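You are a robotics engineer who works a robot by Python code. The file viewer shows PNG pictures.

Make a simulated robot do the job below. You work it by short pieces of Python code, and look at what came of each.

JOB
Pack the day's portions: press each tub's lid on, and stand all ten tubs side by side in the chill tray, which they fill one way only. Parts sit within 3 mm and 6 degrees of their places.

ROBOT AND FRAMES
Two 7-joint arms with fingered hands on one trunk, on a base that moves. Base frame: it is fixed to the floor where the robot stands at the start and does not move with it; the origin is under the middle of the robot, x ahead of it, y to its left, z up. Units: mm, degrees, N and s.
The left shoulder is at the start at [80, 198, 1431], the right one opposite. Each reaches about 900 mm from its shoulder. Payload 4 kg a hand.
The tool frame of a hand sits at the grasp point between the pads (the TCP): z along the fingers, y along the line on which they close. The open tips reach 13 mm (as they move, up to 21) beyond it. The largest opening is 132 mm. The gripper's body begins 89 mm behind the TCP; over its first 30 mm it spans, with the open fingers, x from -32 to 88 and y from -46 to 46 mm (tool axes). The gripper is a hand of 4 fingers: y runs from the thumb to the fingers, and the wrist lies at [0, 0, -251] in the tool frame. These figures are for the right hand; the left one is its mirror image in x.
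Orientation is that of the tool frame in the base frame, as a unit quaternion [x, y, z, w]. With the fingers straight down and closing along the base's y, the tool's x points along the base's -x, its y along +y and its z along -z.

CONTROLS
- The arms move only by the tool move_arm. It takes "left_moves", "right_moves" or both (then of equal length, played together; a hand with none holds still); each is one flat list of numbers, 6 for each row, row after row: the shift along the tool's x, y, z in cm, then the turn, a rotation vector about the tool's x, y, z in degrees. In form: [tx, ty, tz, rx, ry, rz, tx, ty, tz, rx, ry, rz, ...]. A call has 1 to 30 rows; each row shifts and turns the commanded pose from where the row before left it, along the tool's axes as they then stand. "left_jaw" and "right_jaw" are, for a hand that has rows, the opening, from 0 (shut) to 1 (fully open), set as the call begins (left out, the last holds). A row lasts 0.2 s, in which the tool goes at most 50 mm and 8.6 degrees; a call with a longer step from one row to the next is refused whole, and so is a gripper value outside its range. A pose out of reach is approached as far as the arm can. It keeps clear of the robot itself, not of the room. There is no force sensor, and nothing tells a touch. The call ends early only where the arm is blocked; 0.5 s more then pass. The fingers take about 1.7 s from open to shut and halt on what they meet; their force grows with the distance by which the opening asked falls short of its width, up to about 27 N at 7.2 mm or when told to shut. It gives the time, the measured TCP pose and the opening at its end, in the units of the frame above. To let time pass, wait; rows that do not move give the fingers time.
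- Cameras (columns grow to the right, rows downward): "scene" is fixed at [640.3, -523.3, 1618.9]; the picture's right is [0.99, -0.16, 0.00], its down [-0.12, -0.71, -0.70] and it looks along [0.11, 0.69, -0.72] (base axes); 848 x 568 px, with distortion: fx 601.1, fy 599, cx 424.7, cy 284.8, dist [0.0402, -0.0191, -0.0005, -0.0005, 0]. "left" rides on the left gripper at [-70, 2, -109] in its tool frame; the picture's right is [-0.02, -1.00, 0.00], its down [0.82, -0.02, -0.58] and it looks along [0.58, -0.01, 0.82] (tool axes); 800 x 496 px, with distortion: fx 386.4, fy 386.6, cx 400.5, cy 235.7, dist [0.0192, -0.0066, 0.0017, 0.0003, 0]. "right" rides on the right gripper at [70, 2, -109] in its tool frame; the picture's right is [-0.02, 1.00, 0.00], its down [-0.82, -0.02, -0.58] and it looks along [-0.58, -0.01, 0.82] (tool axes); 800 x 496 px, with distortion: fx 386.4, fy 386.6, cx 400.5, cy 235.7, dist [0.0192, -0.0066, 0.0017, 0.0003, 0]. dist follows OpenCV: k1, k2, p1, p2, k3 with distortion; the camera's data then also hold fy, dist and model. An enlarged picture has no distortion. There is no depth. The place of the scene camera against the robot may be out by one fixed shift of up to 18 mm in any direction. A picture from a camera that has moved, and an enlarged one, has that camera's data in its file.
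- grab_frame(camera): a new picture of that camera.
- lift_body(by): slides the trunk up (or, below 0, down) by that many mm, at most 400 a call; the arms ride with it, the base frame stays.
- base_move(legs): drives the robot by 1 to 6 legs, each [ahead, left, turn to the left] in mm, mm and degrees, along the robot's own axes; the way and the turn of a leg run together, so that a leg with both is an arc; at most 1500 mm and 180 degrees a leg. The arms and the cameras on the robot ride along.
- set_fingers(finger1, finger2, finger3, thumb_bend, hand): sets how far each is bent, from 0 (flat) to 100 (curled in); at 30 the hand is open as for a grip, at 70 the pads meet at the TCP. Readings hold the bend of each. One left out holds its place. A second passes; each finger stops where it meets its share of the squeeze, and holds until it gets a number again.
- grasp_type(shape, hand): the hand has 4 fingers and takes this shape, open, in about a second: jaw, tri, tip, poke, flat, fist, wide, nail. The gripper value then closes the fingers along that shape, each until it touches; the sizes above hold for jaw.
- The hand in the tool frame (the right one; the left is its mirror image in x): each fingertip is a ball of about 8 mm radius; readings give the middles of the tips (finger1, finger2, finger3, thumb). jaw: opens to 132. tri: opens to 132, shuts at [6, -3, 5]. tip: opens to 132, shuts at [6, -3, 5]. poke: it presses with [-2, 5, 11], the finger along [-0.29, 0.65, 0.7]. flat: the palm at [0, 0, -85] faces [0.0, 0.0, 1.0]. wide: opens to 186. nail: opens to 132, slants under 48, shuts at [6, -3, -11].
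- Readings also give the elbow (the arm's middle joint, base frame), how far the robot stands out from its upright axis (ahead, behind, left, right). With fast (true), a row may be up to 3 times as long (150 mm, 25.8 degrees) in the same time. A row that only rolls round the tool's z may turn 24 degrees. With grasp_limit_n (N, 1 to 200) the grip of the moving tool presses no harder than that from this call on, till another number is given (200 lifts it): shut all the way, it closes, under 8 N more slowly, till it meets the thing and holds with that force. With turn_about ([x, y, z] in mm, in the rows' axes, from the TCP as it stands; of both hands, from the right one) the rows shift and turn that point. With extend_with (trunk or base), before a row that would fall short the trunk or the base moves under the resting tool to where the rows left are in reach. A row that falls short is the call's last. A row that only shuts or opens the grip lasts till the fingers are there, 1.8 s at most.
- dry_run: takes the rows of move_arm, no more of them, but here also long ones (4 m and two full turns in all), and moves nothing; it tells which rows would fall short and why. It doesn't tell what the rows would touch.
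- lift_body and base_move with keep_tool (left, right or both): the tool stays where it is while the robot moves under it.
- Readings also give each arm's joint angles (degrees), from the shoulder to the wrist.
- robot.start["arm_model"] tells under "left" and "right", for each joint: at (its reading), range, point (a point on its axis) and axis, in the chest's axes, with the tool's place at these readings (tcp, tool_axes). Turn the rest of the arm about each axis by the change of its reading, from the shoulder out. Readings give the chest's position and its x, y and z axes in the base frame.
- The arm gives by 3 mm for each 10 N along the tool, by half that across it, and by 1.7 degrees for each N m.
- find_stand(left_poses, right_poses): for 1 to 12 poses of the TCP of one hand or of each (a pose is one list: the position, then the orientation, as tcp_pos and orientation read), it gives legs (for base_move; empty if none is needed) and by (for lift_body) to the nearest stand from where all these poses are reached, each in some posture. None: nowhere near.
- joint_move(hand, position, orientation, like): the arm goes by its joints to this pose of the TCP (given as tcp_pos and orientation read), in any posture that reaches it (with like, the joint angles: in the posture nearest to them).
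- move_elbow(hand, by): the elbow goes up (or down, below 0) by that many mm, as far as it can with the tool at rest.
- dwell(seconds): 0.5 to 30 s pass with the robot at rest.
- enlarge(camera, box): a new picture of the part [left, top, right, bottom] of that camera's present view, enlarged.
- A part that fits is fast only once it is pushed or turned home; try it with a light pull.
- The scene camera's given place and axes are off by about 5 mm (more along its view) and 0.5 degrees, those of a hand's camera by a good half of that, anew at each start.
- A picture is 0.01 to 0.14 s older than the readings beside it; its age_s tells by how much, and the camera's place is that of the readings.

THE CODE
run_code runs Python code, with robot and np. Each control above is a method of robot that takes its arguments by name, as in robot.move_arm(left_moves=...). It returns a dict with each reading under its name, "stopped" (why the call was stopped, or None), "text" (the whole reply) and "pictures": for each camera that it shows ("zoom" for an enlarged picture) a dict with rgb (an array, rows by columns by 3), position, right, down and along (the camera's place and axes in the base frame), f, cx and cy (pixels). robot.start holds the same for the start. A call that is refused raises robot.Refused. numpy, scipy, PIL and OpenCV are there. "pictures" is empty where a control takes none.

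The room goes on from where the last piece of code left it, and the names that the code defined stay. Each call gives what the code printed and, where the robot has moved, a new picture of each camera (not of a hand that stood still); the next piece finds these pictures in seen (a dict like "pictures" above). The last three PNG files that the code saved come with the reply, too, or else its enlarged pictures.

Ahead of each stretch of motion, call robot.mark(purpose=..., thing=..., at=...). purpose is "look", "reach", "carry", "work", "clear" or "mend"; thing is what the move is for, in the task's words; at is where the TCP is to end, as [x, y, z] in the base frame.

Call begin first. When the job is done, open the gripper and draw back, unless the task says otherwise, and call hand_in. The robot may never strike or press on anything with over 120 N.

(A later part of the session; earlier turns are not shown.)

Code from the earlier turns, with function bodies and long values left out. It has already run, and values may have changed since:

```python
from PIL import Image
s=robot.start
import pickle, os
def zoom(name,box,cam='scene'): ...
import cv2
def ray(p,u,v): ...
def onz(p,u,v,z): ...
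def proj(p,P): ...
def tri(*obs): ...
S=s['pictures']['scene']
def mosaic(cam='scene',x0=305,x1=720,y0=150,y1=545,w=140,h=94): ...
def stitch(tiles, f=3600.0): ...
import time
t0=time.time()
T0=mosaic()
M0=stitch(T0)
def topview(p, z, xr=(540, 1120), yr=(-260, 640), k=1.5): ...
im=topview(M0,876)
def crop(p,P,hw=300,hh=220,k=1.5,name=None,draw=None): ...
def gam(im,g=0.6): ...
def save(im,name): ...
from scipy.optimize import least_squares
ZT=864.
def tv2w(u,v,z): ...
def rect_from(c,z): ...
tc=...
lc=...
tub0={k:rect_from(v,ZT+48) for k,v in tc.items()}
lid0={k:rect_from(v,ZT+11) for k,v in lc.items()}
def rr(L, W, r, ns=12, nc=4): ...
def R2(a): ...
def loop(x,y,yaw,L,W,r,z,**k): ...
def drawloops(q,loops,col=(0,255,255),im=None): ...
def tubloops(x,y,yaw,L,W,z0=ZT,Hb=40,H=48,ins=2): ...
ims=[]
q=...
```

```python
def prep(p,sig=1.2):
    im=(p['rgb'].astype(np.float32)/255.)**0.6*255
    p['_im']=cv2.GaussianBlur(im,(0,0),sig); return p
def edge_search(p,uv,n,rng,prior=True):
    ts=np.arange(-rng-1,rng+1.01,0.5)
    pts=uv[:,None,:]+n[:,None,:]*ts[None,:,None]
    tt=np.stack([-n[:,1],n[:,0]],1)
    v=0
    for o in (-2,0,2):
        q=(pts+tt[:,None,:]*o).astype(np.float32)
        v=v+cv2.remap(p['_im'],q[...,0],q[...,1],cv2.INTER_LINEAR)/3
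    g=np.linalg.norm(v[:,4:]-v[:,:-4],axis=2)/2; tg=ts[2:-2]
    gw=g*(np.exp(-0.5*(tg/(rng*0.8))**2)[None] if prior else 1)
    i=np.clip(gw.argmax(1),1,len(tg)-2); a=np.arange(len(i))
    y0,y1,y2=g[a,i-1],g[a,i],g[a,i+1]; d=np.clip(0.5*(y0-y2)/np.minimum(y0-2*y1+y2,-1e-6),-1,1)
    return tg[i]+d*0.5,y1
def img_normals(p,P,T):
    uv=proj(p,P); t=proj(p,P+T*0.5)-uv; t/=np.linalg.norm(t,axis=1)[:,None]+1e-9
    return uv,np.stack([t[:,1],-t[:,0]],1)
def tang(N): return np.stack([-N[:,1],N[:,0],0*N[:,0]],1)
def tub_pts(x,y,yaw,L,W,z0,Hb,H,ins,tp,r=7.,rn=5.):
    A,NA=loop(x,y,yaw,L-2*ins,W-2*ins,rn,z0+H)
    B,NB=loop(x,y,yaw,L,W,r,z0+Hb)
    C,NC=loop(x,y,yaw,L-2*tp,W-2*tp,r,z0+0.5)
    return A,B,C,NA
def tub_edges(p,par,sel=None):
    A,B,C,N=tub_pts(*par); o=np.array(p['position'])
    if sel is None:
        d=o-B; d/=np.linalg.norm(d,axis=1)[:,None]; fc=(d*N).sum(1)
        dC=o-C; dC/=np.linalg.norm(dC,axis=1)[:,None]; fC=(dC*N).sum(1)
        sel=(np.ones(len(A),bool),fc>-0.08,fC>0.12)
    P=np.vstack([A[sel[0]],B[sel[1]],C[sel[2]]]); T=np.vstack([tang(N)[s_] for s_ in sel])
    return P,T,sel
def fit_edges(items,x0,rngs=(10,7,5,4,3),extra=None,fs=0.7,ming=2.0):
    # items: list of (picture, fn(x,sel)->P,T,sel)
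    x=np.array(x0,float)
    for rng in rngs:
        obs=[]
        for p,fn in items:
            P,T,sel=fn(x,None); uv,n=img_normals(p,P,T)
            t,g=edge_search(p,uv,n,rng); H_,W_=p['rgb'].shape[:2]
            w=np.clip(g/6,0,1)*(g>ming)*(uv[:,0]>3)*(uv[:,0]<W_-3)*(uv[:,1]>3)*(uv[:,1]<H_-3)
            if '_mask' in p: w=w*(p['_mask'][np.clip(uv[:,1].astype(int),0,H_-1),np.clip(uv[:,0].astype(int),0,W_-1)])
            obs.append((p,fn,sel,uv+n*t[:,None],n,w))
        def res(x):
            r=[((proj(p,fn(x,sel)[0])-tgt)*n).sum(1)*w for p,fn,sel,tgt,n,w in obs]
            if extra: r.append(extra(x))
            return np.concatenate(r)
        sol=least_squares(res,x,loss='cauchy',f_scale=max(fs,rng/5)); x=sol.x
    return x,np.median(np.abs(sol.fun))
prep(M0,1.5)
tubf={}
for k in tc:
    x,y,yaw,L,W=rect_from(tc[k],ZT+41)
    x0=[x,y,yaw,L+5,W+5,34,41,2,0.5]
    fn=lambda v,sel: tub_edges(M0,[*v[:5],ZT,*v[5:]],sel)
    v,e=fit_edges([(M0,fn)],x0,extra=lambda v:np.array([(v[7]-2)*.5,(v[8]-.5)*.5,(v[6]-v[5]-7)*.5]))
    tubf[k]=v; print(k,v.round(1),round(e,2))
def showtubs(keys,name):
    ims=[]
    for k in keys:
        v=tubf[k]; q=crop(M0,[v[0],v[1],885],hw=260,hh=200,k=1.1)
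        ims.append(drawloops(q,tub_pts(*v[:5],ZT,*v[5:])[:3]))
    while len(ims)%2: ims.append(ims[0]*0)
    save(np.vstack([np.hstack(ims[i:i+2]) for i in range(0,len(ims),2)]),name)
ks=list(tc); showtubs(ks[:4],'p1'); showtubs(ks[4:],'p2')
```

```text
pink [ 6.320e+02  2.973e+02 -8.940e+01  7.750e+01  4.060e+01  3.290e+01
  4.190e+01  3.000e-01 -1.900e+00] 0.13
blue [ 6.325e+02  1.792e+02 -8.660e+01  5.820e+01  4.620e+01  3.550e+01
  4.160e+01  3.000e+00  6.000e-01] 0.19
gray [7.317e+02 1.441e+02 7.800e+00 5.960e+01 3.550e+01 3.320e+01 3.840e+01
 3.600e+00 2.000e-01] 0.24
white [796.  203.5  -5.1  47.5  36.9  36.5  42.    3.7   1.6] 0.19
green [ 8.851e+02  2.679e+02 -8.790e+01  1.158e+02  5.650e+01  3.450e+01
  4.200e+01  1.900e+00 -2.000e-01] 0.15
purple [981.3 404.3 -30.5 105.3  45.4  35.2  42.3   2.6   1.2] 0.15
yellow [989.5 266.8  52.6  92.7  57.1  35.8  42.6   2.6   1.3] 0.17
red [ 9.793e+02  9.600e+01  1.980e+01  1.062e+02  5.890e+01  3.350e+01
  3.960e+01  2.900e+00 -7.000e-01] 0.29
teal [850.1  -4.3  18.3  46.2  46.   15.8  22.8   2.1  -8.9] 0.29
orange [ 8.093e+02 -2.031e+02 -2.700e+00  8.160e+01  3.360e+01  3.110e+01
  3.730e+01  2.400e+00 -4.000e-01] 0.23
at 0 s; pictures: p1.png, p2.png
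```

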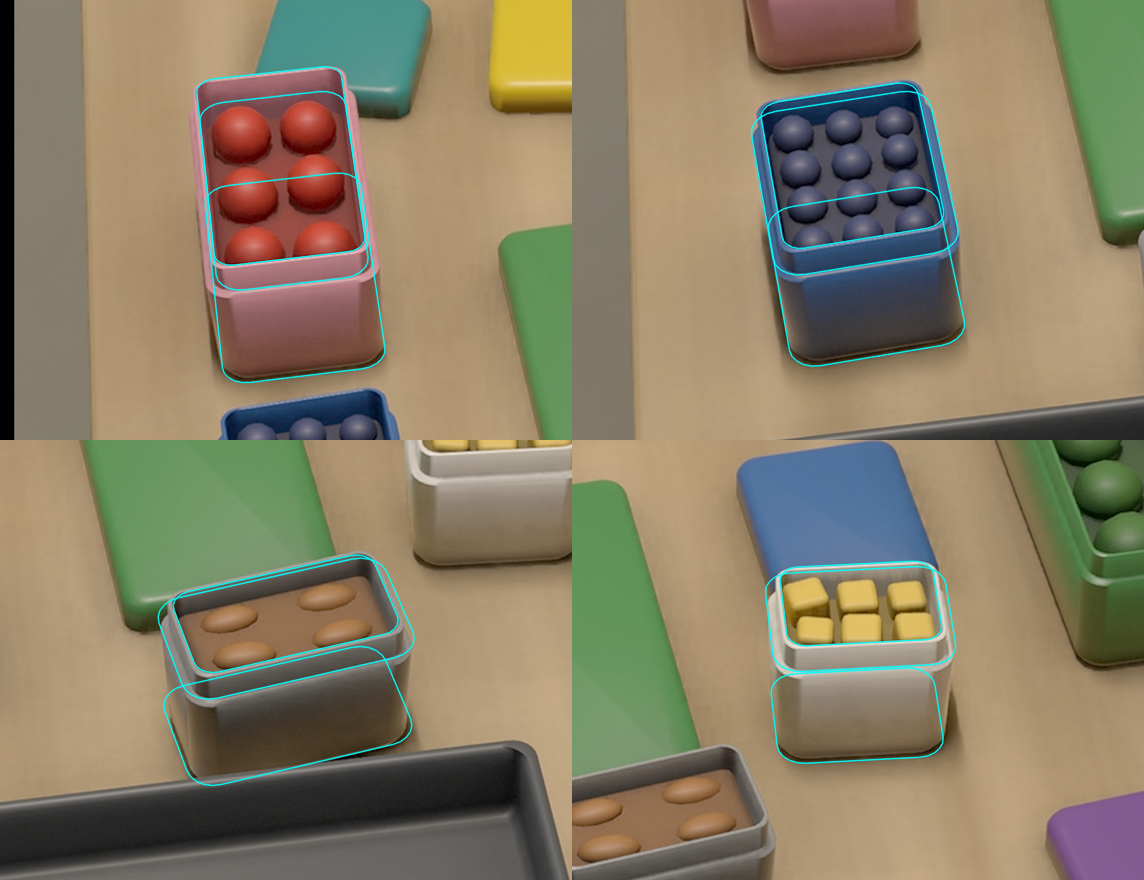

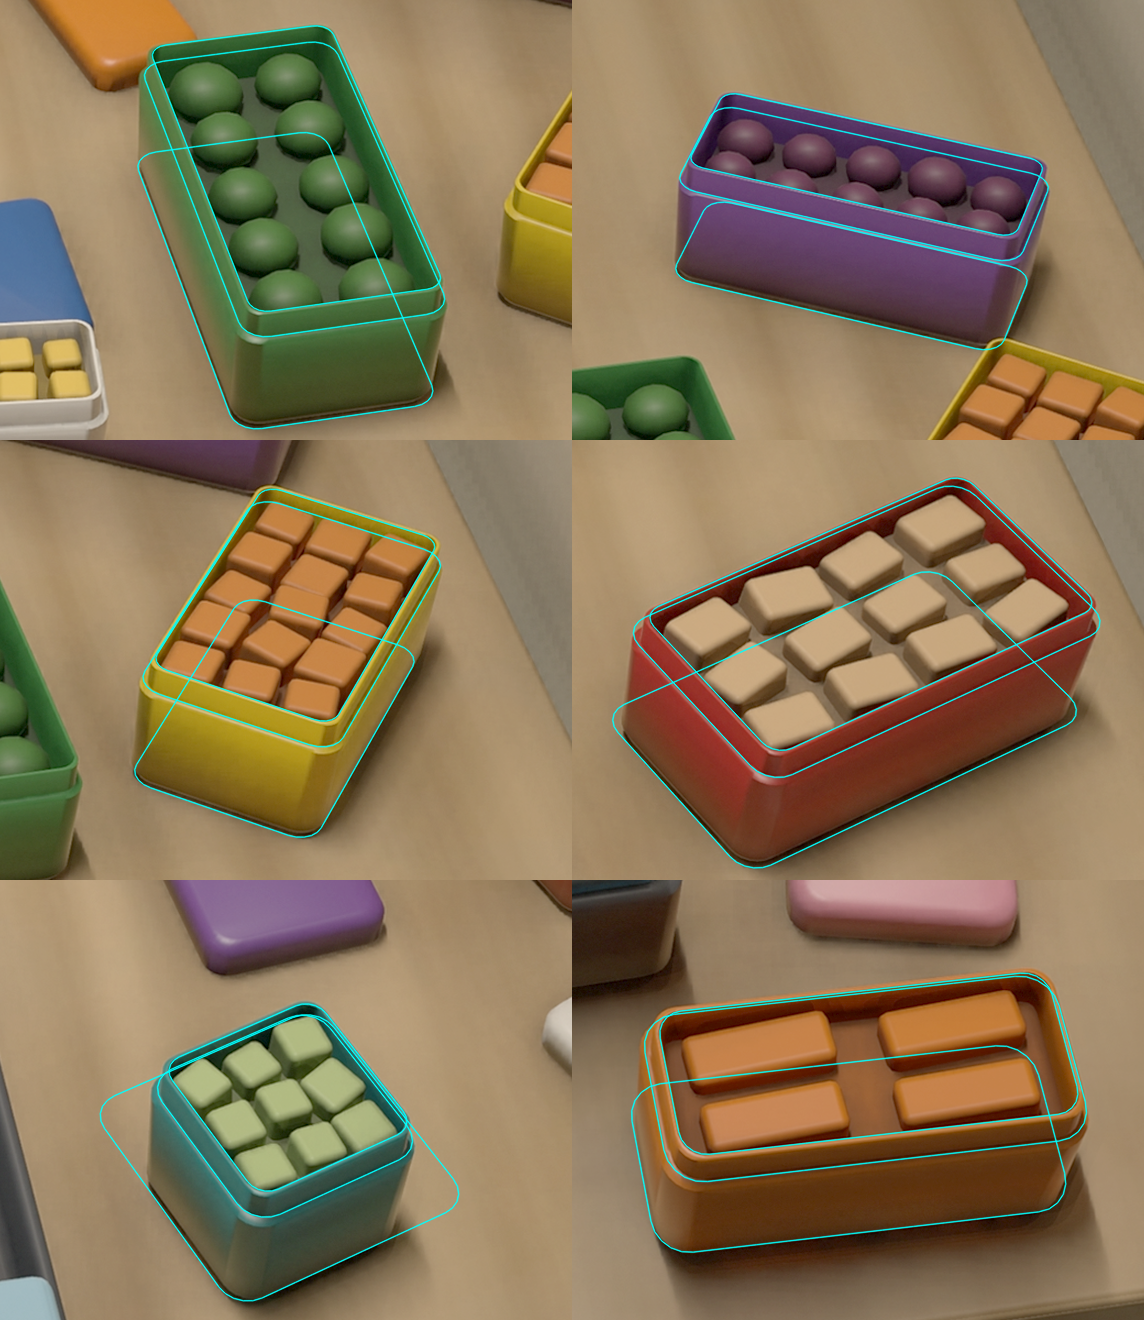

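```python
np.set_printoptions(suppress=True,precision=2,linewidth=160)
cells=dict(pink=(7,4),blue=(5,4),gray=(5,3),white=(4,3),green=(10,5),purple=(9,4),yellow=(8,5),red=(9,5),teal=(4,4),orange=(7,3))
def solve(NX,NY,ice):
    g=np.zeros((NX,NY),int); g[ice[0]:ice[0]+ice[2],ice[1]:ice[1]+ice[3]]=1
    sols=[]; cur={}
    def rec():
        e=np.argwhere(g==0)
        if len(e)==0: sols.append(dict(cur)); return
        i,j=e[0]
        for k,(a,b) in cells.items():
            if k in cur: continue
            for w,h in {(a,b),(b,a)}:
                if i+w<=NX and j+h<=NY and not g[i:i+w,j:j+h].any():
                    g[i:i+w,j:j+h]=1; cur[k]=(int(i),int(j),w,h); rec(); del cur[k]; g[i:i+w,j:j+h]=0
    rec(); return sols
sols=solve(15,21,(11,0,4,8))
for x in sols: print(x)
save(gam(crop(M0,[760,-120,890],hw=330,hh=300,k=1.5)['rgb'],0.45),'p1')
save(gam(crop(M0,[690,70,890],hw=440,hh=250,k=1.3)['rgb'],0.45),'p2')
save(gam(topview(M0,897,xr=(580,810),yr=(-190,120),k=3.5),0.45),'p3')
```

```text
{'purple': (0, 0, 4, 9), 'orange': (0, 9, 7, 3), 'red': (0, 12, 5, 9), 'pink': (4, 0, 7, 4), 'gray': (4, 4, 3, 5), 'blue': (5, 12, 5, 4), 'green': (5, 16, 10, 5), 'teal': (7, 4, 4, 4), 'white': (7, 8, 3, 4), 'yellow': (10, 8, 5, 8)}
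at 0 s; pictures: p1.png, p2.png, p3.png
```

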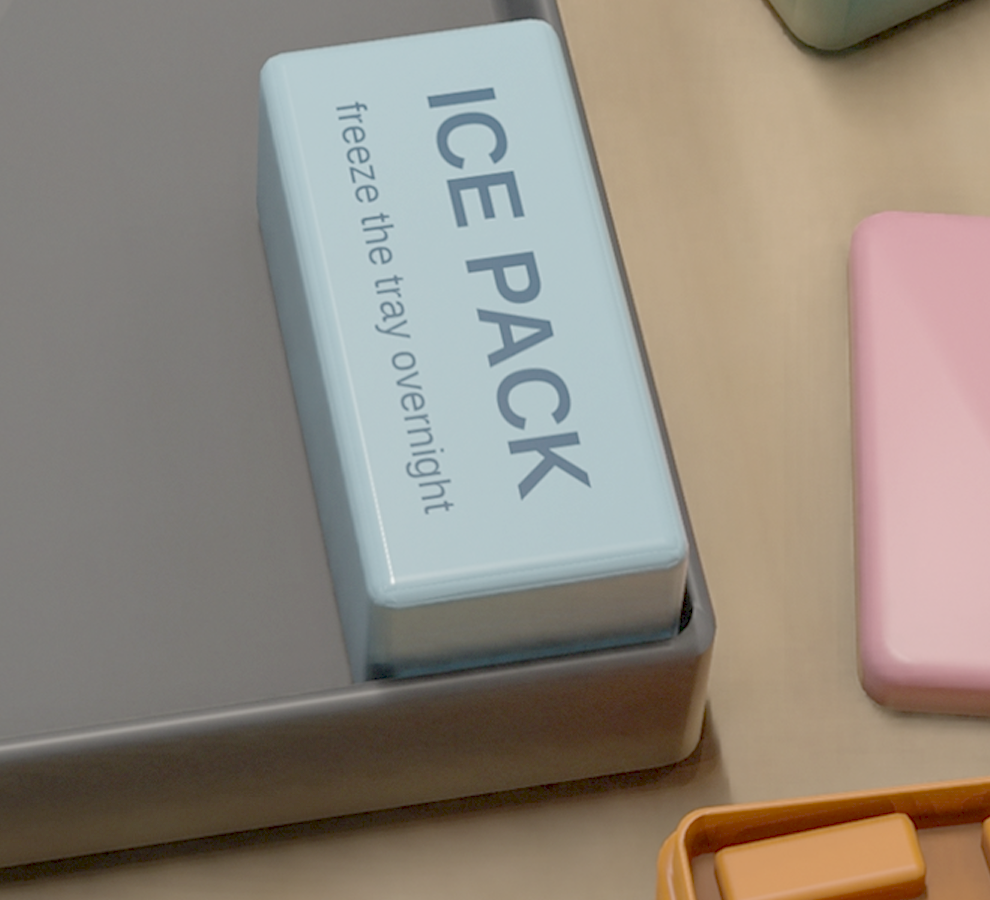

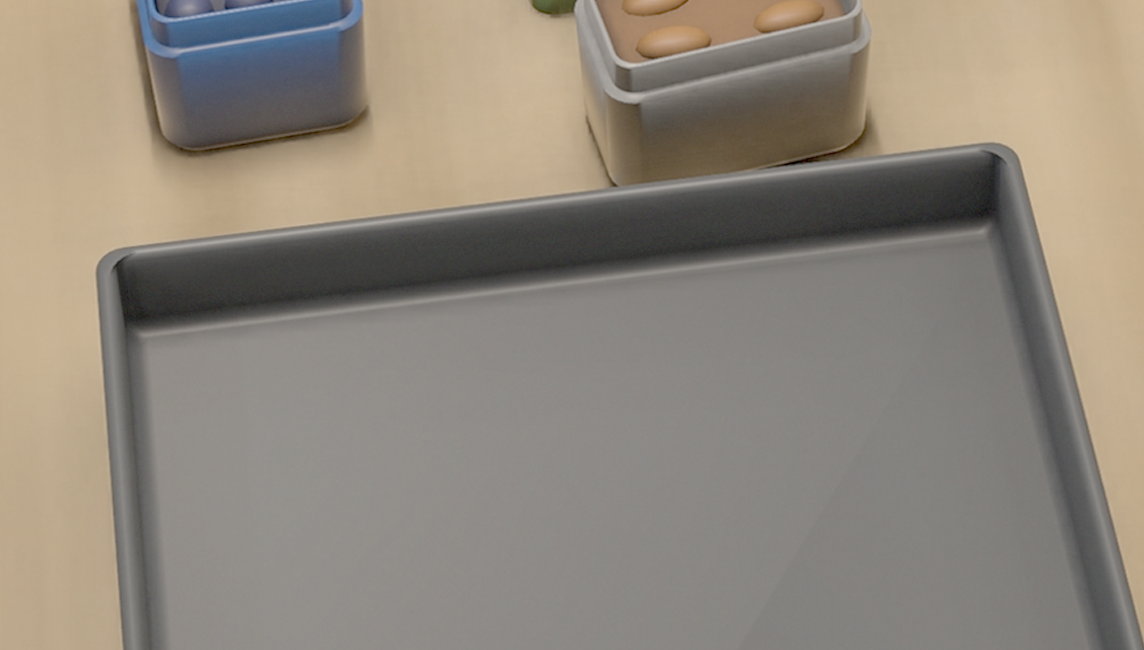

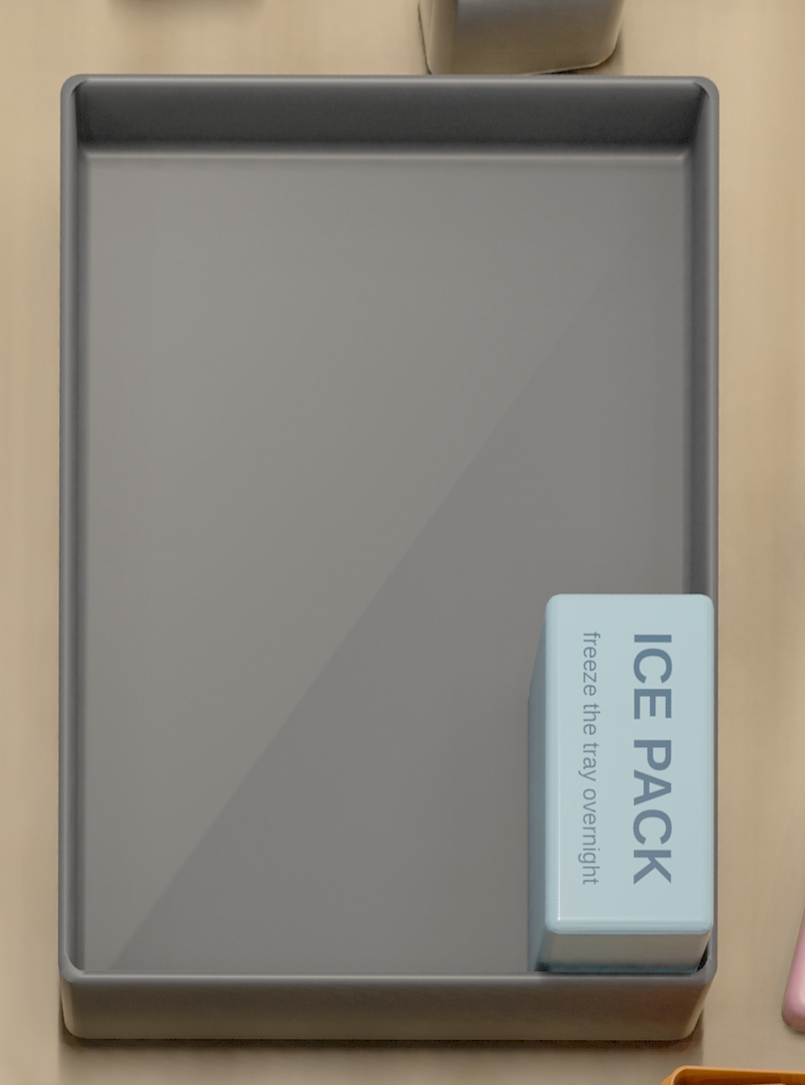

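```python
from scipy.spatial.transform import Rotation as Rot
R0=s['pictures']['right']; L0=s['pictures']['left']
print('legs',[onz(R0,u,v,0).round() for u,v in [(349,91),(361,91),(358,214),(368,214),(645,90),(640,100),(603,213)]])
print('baseboard far',[onz(R0,u,v,0).round() for u,v in [(100,235),(400,234),(690,50),(675,85)]])
print('base',[onz(L0,u,v,z).round() for z in (0,280) for u,v in [(500,78),(405,130),(603,130),(435,215),(548,215)]])
print('base scene',[onz(S,u,v,280).round() for u,v in [(160,487),(205,540),(154,525),(30,505)]])
print(tri((S,154,525),(L0,449,136)))
print('table corners',[onz(S,*uv,ZT).round(1) for uv in [(324,557),(708,502),(532,137),(314,153)]])
zoom('wall',[500,100,780,568]); zoom('hands',[0,130,260,480])
```

```text
legs [array([ 597., -216.,    0.]), array([ 597., -183.,    0.]), array([ 994., -228.,    0.]), array([ 995., -194.,    0.]), array([618., 591.,   0.]), array([644., 586.,   0.]), array([1012.,  586.,    0.])]
baseboard far [array([ 1054., -1121.,     0.]), array([1079.,  -90.,    0.]), array([521., 671.,   0.]), array([607., 666.,   0.])]
base [array([212., -29.,   0.]), array([ 63., 222.,   0.]), array([  76., -350.,    0.]), array([-226.,  113.,    0.]), array([-216., -263.,    0.]), array([276.,  41., 280.]), array([165., 227., 280.]), array([ 174., -199.,  280.]), array([-50., 146., 280.]), array([ -43., -134.,  280.])]
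base scene [array([139., 208., 280.]), array([253.,  66., 280.]), array([139., 119., 280.]), array([-141.,  214.,  280.])]
(array([138.64, 127.72, 259.51]), [np.float64(6.6871284234124095), np.float64(6.687128423412321)])
table corners [array([ 564.6, -235.8,  864. ]), array([1054.6, -246.1,  864. ]), array([1077.6,  622. ,  864. ]), array([583.9, 637.8, 864. ])]
wall (572, 848, 3) 736.6 332.8 226.0
hands (572, 848, 3) 984.6 688.5 252.8
at 0 s; pictures: wall.png, hands.png
```

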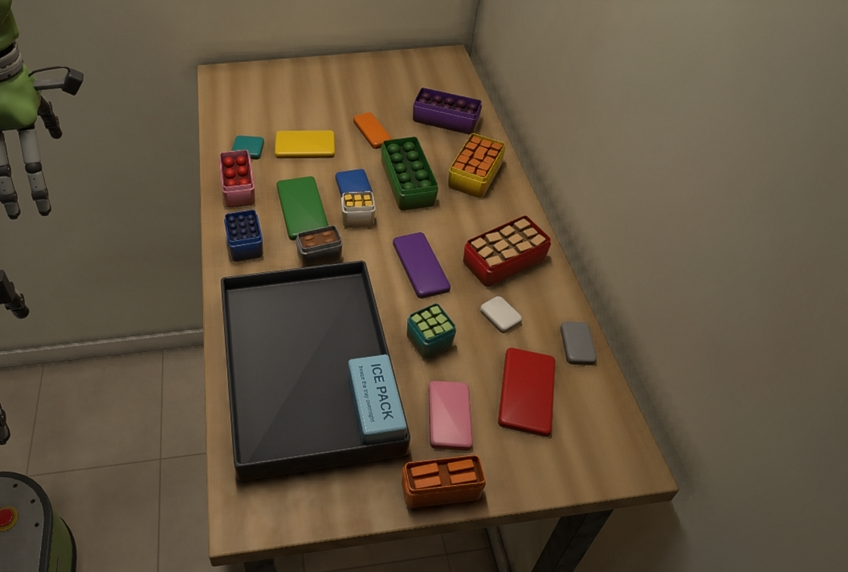

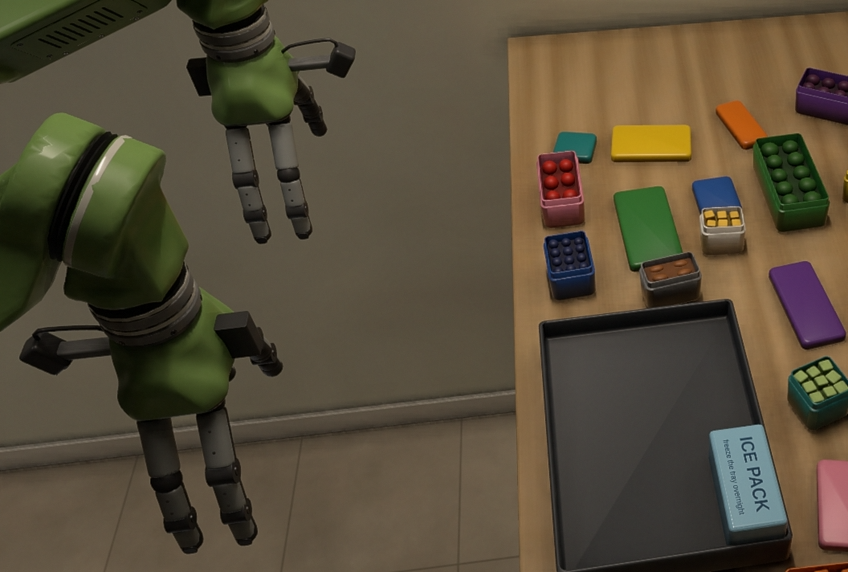

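```python
def Rq(q): return Rot.from_quat(q).as_matrix()
def Rdown(psi):
    # tool z down; tool y (closing line) at base heading psi (deg)
    a=np.radians(psi); y=np.array([np.cos(a),np.sin(a),0]); z=np.array([0,0,-1.]); return np.stack([np.cross(y,z),y,z],1)
def row(p0,R0_,p1,R1):
    return list(R0_.T@(np.array(p1)-np.array(p0))/10)+list(np.degrees(Rot.from_matrix(R0_.T@R1).as_rotvec()))
st=s
def dry(hand,poses,cur=None):
    p,R=cur or (np.array(st[hand+'_tcp_pos']),Rq(st[hand+'_orientation'])); rows=[]
    for p1,R1 in poses: rows+=row(p,R,p1,R1); p,R=np.array(p1),R1
    return robot.dry_run(**{hand+'_moves':[float(x) for x in rows]})
for P in [(220,-198,1000),(250,-198,1000),(650,-198,1000),(680,-198,1000),(220,-198,880),(580,-198,880),(620,-198,880),(230,100,1000),(450,250,1000)]:
    r=dry('right',[(P,Rdown(90))]); print(P,r['text'])
print({k:v for k,v in r.items()})
```

```text
(220, -198, 1000) every row is in reach
right fingertips at the last pose, as now bent (base frame): [[202.0, -125.0, 996.0], [238.0, -125.0, 996.0], [238.0, -273.0, 996.0], [202.0, -273.0, 996.0]]
(250, -198, 1000) every row is in reach
right fingertips at the last pose, as now bent (base frame): [[232.0, -125.0, 996.0], [268.0, -125.0, 996.0], [268.0, -273.0, 996.0], [232.0, -273.0, 996.0]]
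(650, -198, 1000) every row is in reach
right fingertips at the last pose, as now bent (base frame): [[632.0, -125.0, 996.0], [668.0, -124.0, 996.0], [668.0, -272.0, 997.0], [632.0, -273.0, 997.0]]
(680, -198, 1000) every row is in reach
right fingertips at the last pose, as now bent (base frame): [[662.0, -124.0, 996.0], [698.0, -124.0, 996.0], [698.0, -272.0, 997.0], [662.0, -272.0, 997.0]]
(220, -198, 880) every row is in reach
right fingertips at the last pose, as now bent (base frame): [[202.0, -125.0, 876.0], [238.0, -125.0, 876.0], [238.0, -273.0, 876.0], [202.0, -273.0, 876.0]]
(580, -198, 880) every row is in reach
right fingertips at the last pose, as now bent (base frame): [[562.0, -125.0, 876.0], [598.0, -125.0, 876.0], [598.0, -273.0, 877.0], [562.0, -273.0, 876.0]]
(620, -198, 880) every row is in reach
right fingertips at the last pose, as now bent (base frame): [[602.0, -125.0, 876.0], [638.0, -125.0, 876.0], [638.0, -273.0, 877.0], [602.0, -273.0, 877.0]]
(230, 100, 1000) every row is in reach
right fingertips at the last pose, as now bent (base frame): [[211.0, 173.0, 995.0], [247.0, 173.0, 995.0], [247.0, 25.0, 995.0], [211.0, 25.0, 995.0]]
(450, 250, 1000) right hand would fall short: row 1 (row 1: the arm would meet the other arm; short by 98.0 mm and 0.0 degrees; the last pose is in reach with the trunk moved by -200.0 mm; with extend_with the robot looks for a place from which the rows are in reach)
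right fingertips at the last pose, as now bent (base frame): [[431.0, 323.0, 995.0], [467.0, 323.0, 995.0], [467.0, 175.0, 995.0], [431.0, 175.0, 995.0]]
{'stopped': None, 'text': 'right hand would fall short: row 1 (row 1: the arm would meet the other arm; short by 98.0 mm and 0.0 degrees; the last pose is in reach with the trunk moved by -200.0 mm; with extend_with the robot looks for a place from which the rows are in reach)\nright fingertips at the last pose, as now bent (base frame): [[431.0, 323.0, 995.0], [467.0, 323.0, 995.0], [467.0, 175.0, 995.0], [431.0, 175.0, 995.0]]', 'right hand would fall short': 'row 1 (row 1: the arm would meet the other arm; short by 98.0 mm and 0.0 degrees; the last pose is in reach with the trunk moved by -200.0 mm; with extend_with the robot looks for a place from which the rows are in reach)', 'right fingertips at the last pose, as now bent (base frame)': [[431.0, 323.0, 995.0], [467.0, 323.0, 995.0], [467.0, 175.0, 995.0], [431.0, 175.0, 995.0]], 'pictures': {}}
at 0 s; pictures: scene
```

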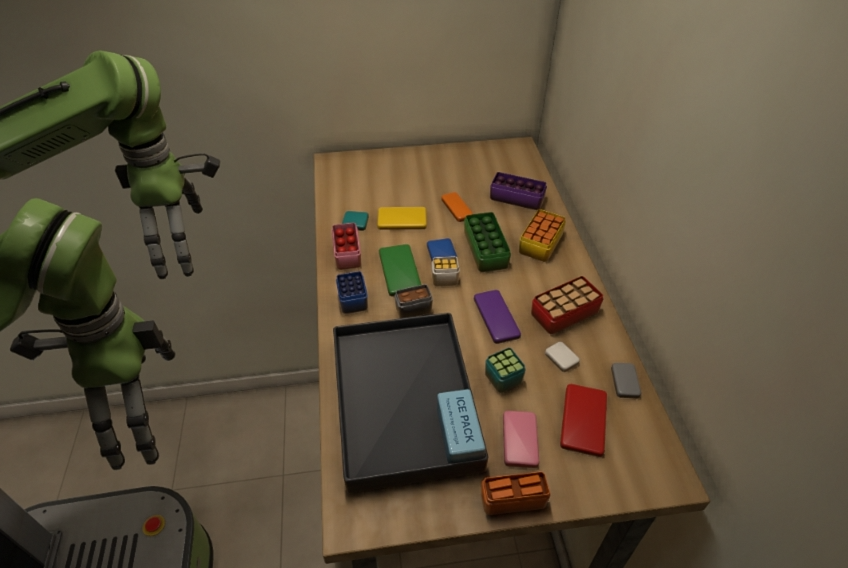

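```python
AM=s['arm_model']
def fk(hand,q):
    m=AM[hand]; Rr=np.eye(3); t=np.zeros(3); pts=[]
    for i in range(7):
        a=np.array(m['axis'][i]); a=a/np.linalg.norm(a); p=np.array(m['point'][i])
        pts.append(Rr@p+t)
        Ri=Rot.from_rotvec(a*np.radians(q[i]-m['at'][i])).as_matrix()
        t=t+Rr@(p-Ri@p); Rr=Rr@Ri
    return Rr@np.array(m['tcp'])+t, Rr@np.array(m['tool_axes']).T, np.array(pts)
def ik(hand,P,R,q0,chest):
    m=AM[hand]; lo,hi=np.array(m['range'],float).T; lo=lo.copy();hi=hi.copy(); lo[6]=-720;hi[6]=720
    q0=np.clip(np.array(q0,float),lo+.1,hi-.1)
    def res(q):
        p,Rr,_=fk(hand,q)
        return np.r_[p+chest-P,200*Rot.from_matrix(R.T@Rr).as_rotvec(),0.01*(q-q0)]
    sol=least_squares(res,q0,bounds=(lo,hi)); return sol.x,np.linalg.norm(sol.fun[:6])
for h in ('right','left'):
    sy=-198 if h=='right' else 198
    for dz in (0,-100):
      for rr_ in (150,250,400,520,570,600):
        q,e=ik(h,np.array([80+rr_,sy,880.]),Rdown(90),AM[h]['at'],np.array([0,0,1429+dz]))
        print(h,dz,rr_,q.round(),round(e,1),(fk(h,q)[2][3]+[0,0,1429+dz]).round())
```

```text
right 0 150 [   0.  -57.   41.  106.   35. -110.  -55.] 0.0 [ -75. -198. 1167.]
right 0 250 [   0.  -40.   45.   90.   40. -118.  -50.] 0.0 [  23. -198. 1137.]
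right 0 400 [   0.   -8.   40.   64.   39. -117.  -51.] 0.0 [ 173. -198. 1139.]
right 0 520 [   0.   26.   20.   40.   33. -104.  -57.] 0.0 [ 298. -198. 1188.]
right 0 570 [  0.  54.  -4.  23.  26. -87. -64.] 0.1 [ 368. -198. 1253.]
right 0 600 [  0.  63. -12.  19.  22. -78. -68.] 16.3 [ 381. -198. 1275.]
right -100 150 [   0.  -61.   48.  120.   51. -137.  -39.] 0.0 [ -72. -198. 1076.]
right -100 250 [   0.  -45.   58.   98.   57. -145.  -33.] 0.0 [  32. -198. 1055.]
right -100 400 [   0.  -12.   53.   69.   55. -142.  -35.] 0.0 [ 181. -198. 1062.]
right -100 520 [   0.   20.   34.   48.   46. -128.  -44.] 0.0 [ 294. -198. 1103.]
right -100 570 [   0.   38.   21.   37.   39. -117.  -51.] 0.0 [ 343. -198. 1138.]
right -100 600 [   0.   53.    7.   28.   34. -107.  -56.] 0.0 [ 376. -198. 1175.]
left 0 150 [   0.  -62.   49.  101.   34. -106.  123.] 0.0 [ -73.  196. 1179.]
left 0 250 [   0.  -45.   54.   84.   38. -114.  128.] 0.0 [  23.  197. 1149.]
left 0 400 [   0.  -11.   46.   58.   38. -115.  128.] 0.0 [ 173.  197. 1148.]
left 0 520 [   0.   25.   24.   37.   32. -103.  122.] 0.0 [ 299.  198. 1193.]
left 0 570 [  0.  54.  -3.  22.  25. -87. 115.] 0.1 [ 368.  198. 1254.]
left 0 600 [  0.  63. -12.  19.  22. -78. 112.] 16.4 [ 381.  198. 1275.]
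left -100 150 [   0.  -66.   54.  117.   48. -132.  138.] 0.0 [ -74.  196. 1089.]
left -100 250 [   0.  -52.   69.   91.   52. -137.  141.] 0.0 [  28.  197. 1075.]
left -100 400 [   0.  -16.   62.   61.   51. -136.  141.] 0.0 [ 178.  197. 1077.]
left -100 520 [   0.   19.   39.   43.   44. -125.  134.] 0.0 [ 293.  198. 1111.]
left -100 570 [   0.   37.   24.   34.   39. -116.  128.] 0.0 [ 343.  198. 1144.]
left -100 600 [   0.   52.    9.   26.   34. -106.  124.] 0.0 [ 376.  198. 1179.]
at 0 s; pictures: none, as the robot has not moved
```

```python
robot.mark(purpose='reach',thing='the lids on the table',at=[783,83,987])
st=robot.base_move(legs=[[400,150,0]])
print(st['text'])
```

```text
time_s: 3.3
left_tcp_pos: [782.5, 383.5, 985.6]
left_orientation: [0.005, 1.0, 0.0, -0.001]
left_gripper_width: 131.7
left_shape: jaw
left_bend: [30.0, 30.0, 30.0, 30.0]
left_fingertips: [[-17.6, 74.0, 5.0], [17.9, 74.2, 4.6], [18.5, -74.0, 4.6], [-18.1, -73.5, 5.1]]
left_joint angles: [7.8, -38.6, 69.6, 77.9, 53.9, -140.0, 136.0]
left_elbow: [483.1, 347.1, 1175.1]
right_tcp_pos: [772.0, 76.0, 986.4]
right_orientation: [0.004, 1.0, -0.001, -0.001]
right_gripper_width: 132.0
right_shape: jaw
right_bend: [30.0, 30.0, 30.0, 30.0]
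right_fingertips: [[17.8, 73.8, 4.8], [-18.2, 74.4, 5.2], [-17.4, -73.6, 4.5], [18.5, -73.6, 5.0]]
right_joint angles: [-23.3, -32.2, 64.4, 78.4, 56.4, -143.3, -10.3]
right_elbow: [491.1, -40.4, 1167.0]
trunk travel left (down, up): [-840.0, 0.0]
robot x, y, heading: [386.8, 145.3, -0.5]
stands out: [487.0, 275.0, 325.0, 305.0]
chest position: [390.8, 148.6, 1430.7]
chest axes: [[1.0, -0.0096, -0.0022], [0.0096, 1.0, -0.0007], [0.0022, 0.0006, 1.0]]
at 3 s; pictures: scene, right, left
```

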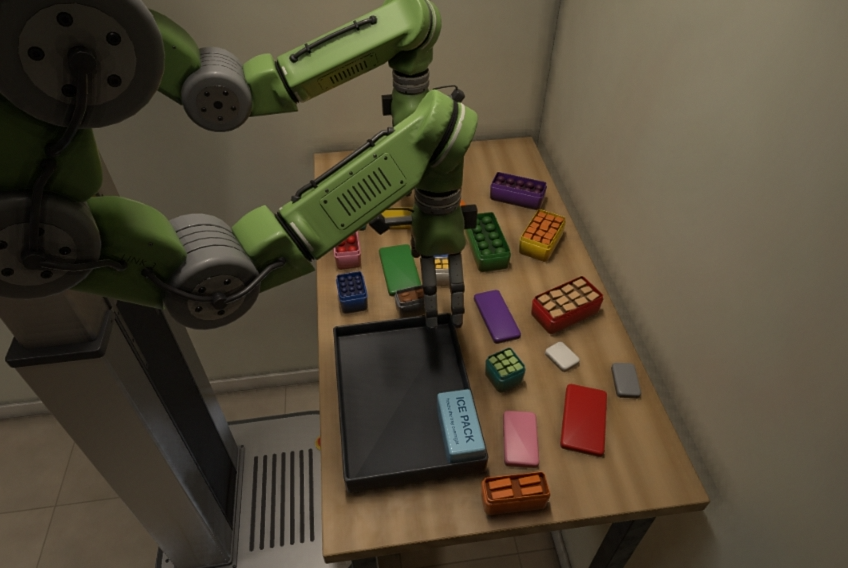

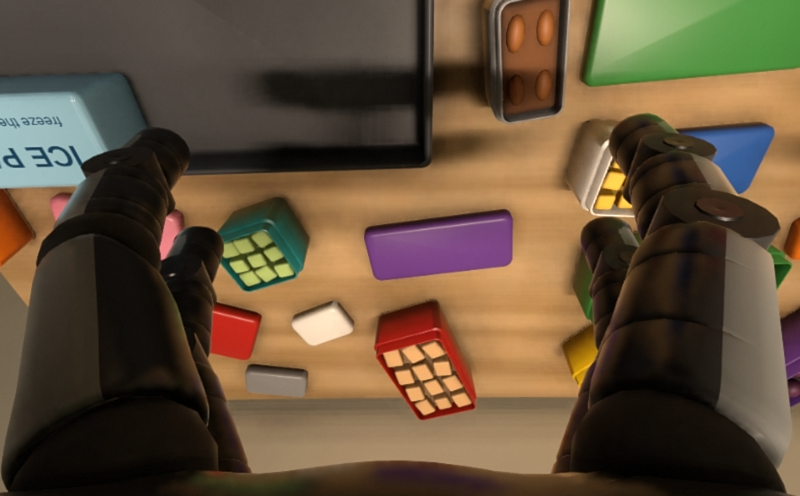

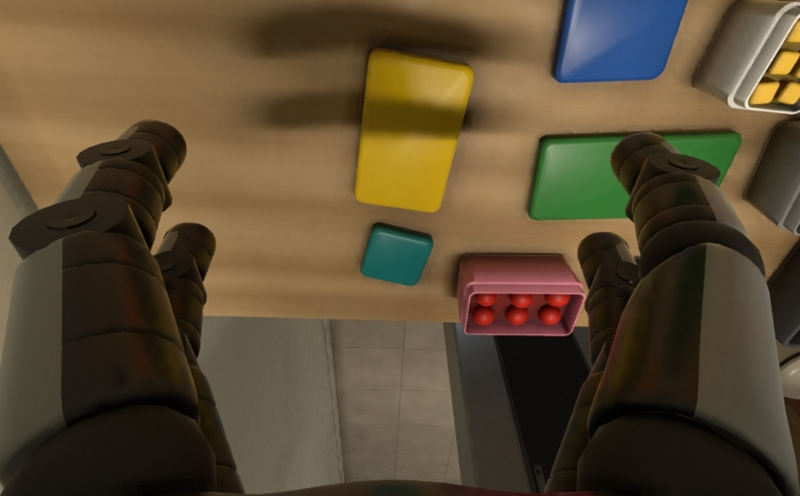

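```python
def handpic(cam,nx=3,ny=3,box=(0,0,800,496),f=None):
    x0,y0,x1,y1=box; w=(x1-x0)/nx; h=(y1-y0)/ny; tiles=[]
    for j in range(ny):
        for i in range(nx):
            b=[max(0,x0+i*w-6),max(0,y0+j*h-6),min(800,x0+(i+1)*w+6),min(496,y0+(j+1)*h+6)]
            tiles.append(robot.enlarge(camera=cam,box=[int(v) for v in b])['pictures']['zoom'])
    p=stitch(tiles,f or float(round(np.median([t['f'] for t in tiles])))); p['cam']=cam
    p['tcp']=np.array(st[cam+'_tcp_pos']); p['quat']=np.array(st[cam+'_orientation']); p['tips']=np.array(st[cam+'_fingertips'])
    return p
HR1=handpic('right'); HL1=handpic('left')
print(HR1['rgb'].shape,HR1['f'],HR1['position'],HR1['along'],HR1['right'])
for p in (HR1,HL1):
    Rt=Rq(p['quat']); print(Rt.T@(p['position']-p['tcp']),[(Rt.T@p[k]).round(4) for k in ('right','down','along')])
save(cv2.resize(gam(HR1['rgb']),None,fx=.7,fy=.7,interpolation=cv2.INTER_AREA),'p1');save(cv2.resize(gam(HL1['rgb']),None,fx=.7,fy=.7,interpolation=cv2.INTER_AREA),'p2')
```

```text
(1427, 2315, 3) 1112.0 [ 701.    79.  1095.6] [ 0.58 -0.02 -0.82] [ 0.04  1.   -0.  ]
[  71.24    2.21 -109.06] [array([-0.03,  1.  , -0.  ]), array([-0.82, -0.02, -0.58]), array([-0.58, -0.02,  0.82])]
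[ -67.67    1.18 -110.14] [array([-0.02, -1.  ,  0.  ]), array([ 0.82, -0.02, -0.58]), array([ 0.58, -0.01,  0.82])]
at 3 s; pictures: p1.png, p2.png
```

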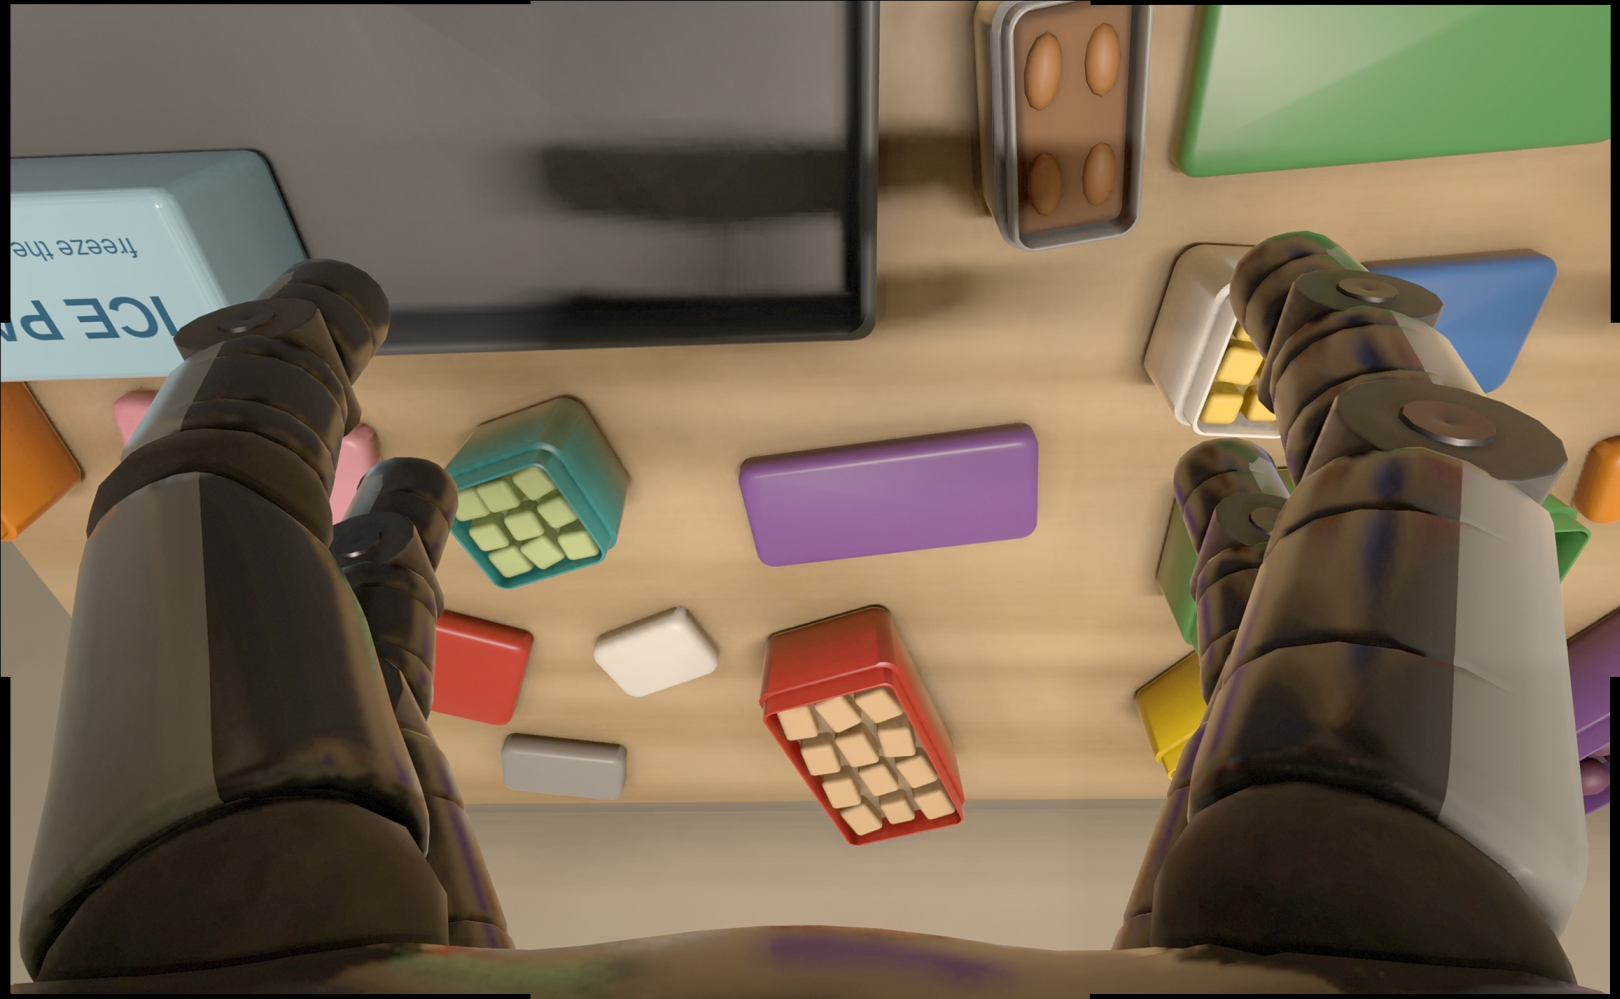

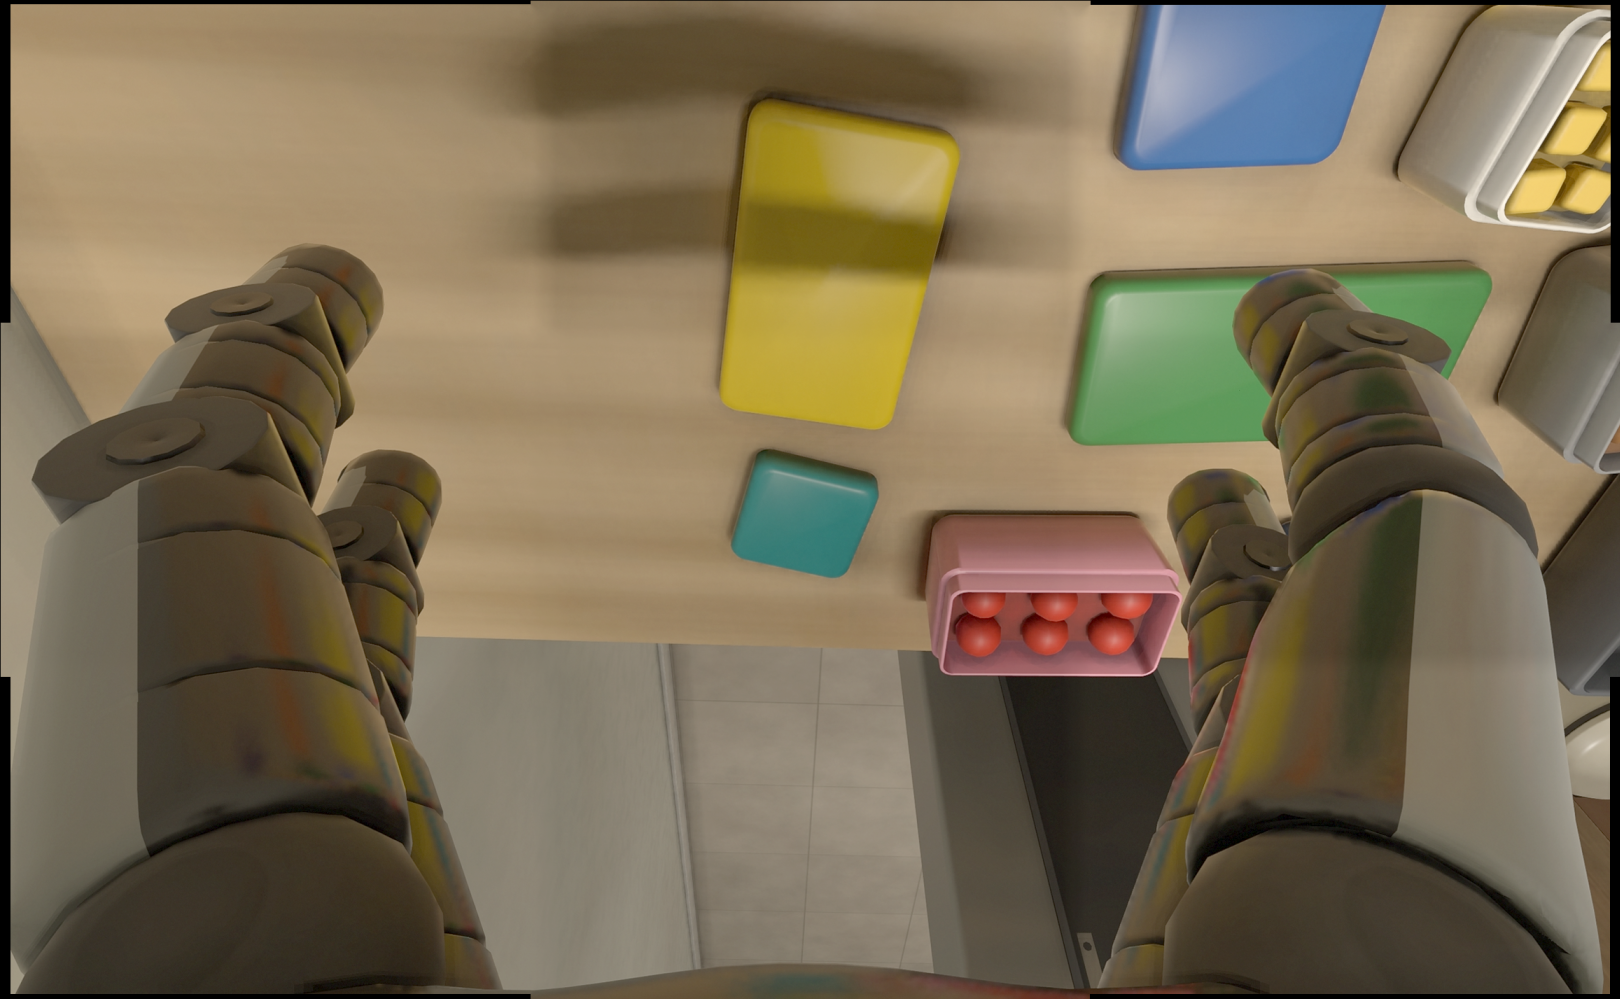

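```python
for h in ('right','left'):
    p=s['pictures'][h]; Rt=Rq(s[h+'_orientation']); print(h,Rt.T@(p['position']-s[h+'_tcp_pos']),[(Rt.T@p[k]).round(4).tolist() for k in ('right','down','along')])
    p=HR1 if h=='right' else HL1; Rt=Rq(p['quat']); print(h,Rt.T@(p['position']-p['tcp']),[(Rt.T@p[k]).round(4).tolist() for k in ('right','down','along')])
a=zoom('z1',[660,0,800,130],'left'); b=zoom('z2',[470,0,640,130],'right'); c=zoom('z3',[440,240,600,345],'left')
for p,n in ((a,'z1'),(b,'z2'),(c,'z3')): save(gam(p['rgb']),n)
```

```text
right [  71.      0.92 -108.4 ] [[-0.0274, 0.9996, 0.0027], [-0.816, -0.0207, -0.5777], [-0.5774, -0.018, 0.8162]]
right [  71.24    2.21 -109.06] [[-0.0276, 0.9997, -0.0012], [-0.8158, -0.0232, -0.578], [-0.5778, -0.0151, 0.816]]
left [ -68.2     1.91 -107.4 ] [[-0.0239, -0.9997, -0.0002], [0.8165, -0.0194, -0.577], [0.5769, -0.0139, 0.8168]]
left [ -67.67    1.18 -110.14] [[-0.0239, -0.9997, 0.0007], [0.8162, -0.02, -0.5774], [0.5773, -0.0132, 0.8165]]
z1 (499, 800, 3) 1497.2 -815.6 906.2
z2 (499, 800, 3) 1489.4 -191.7 904.8
z3 (499, 800, 3) 1840.2 -166.4 -19.5
at 3 s; pictures: z1.png, z2.png, z3.png
```

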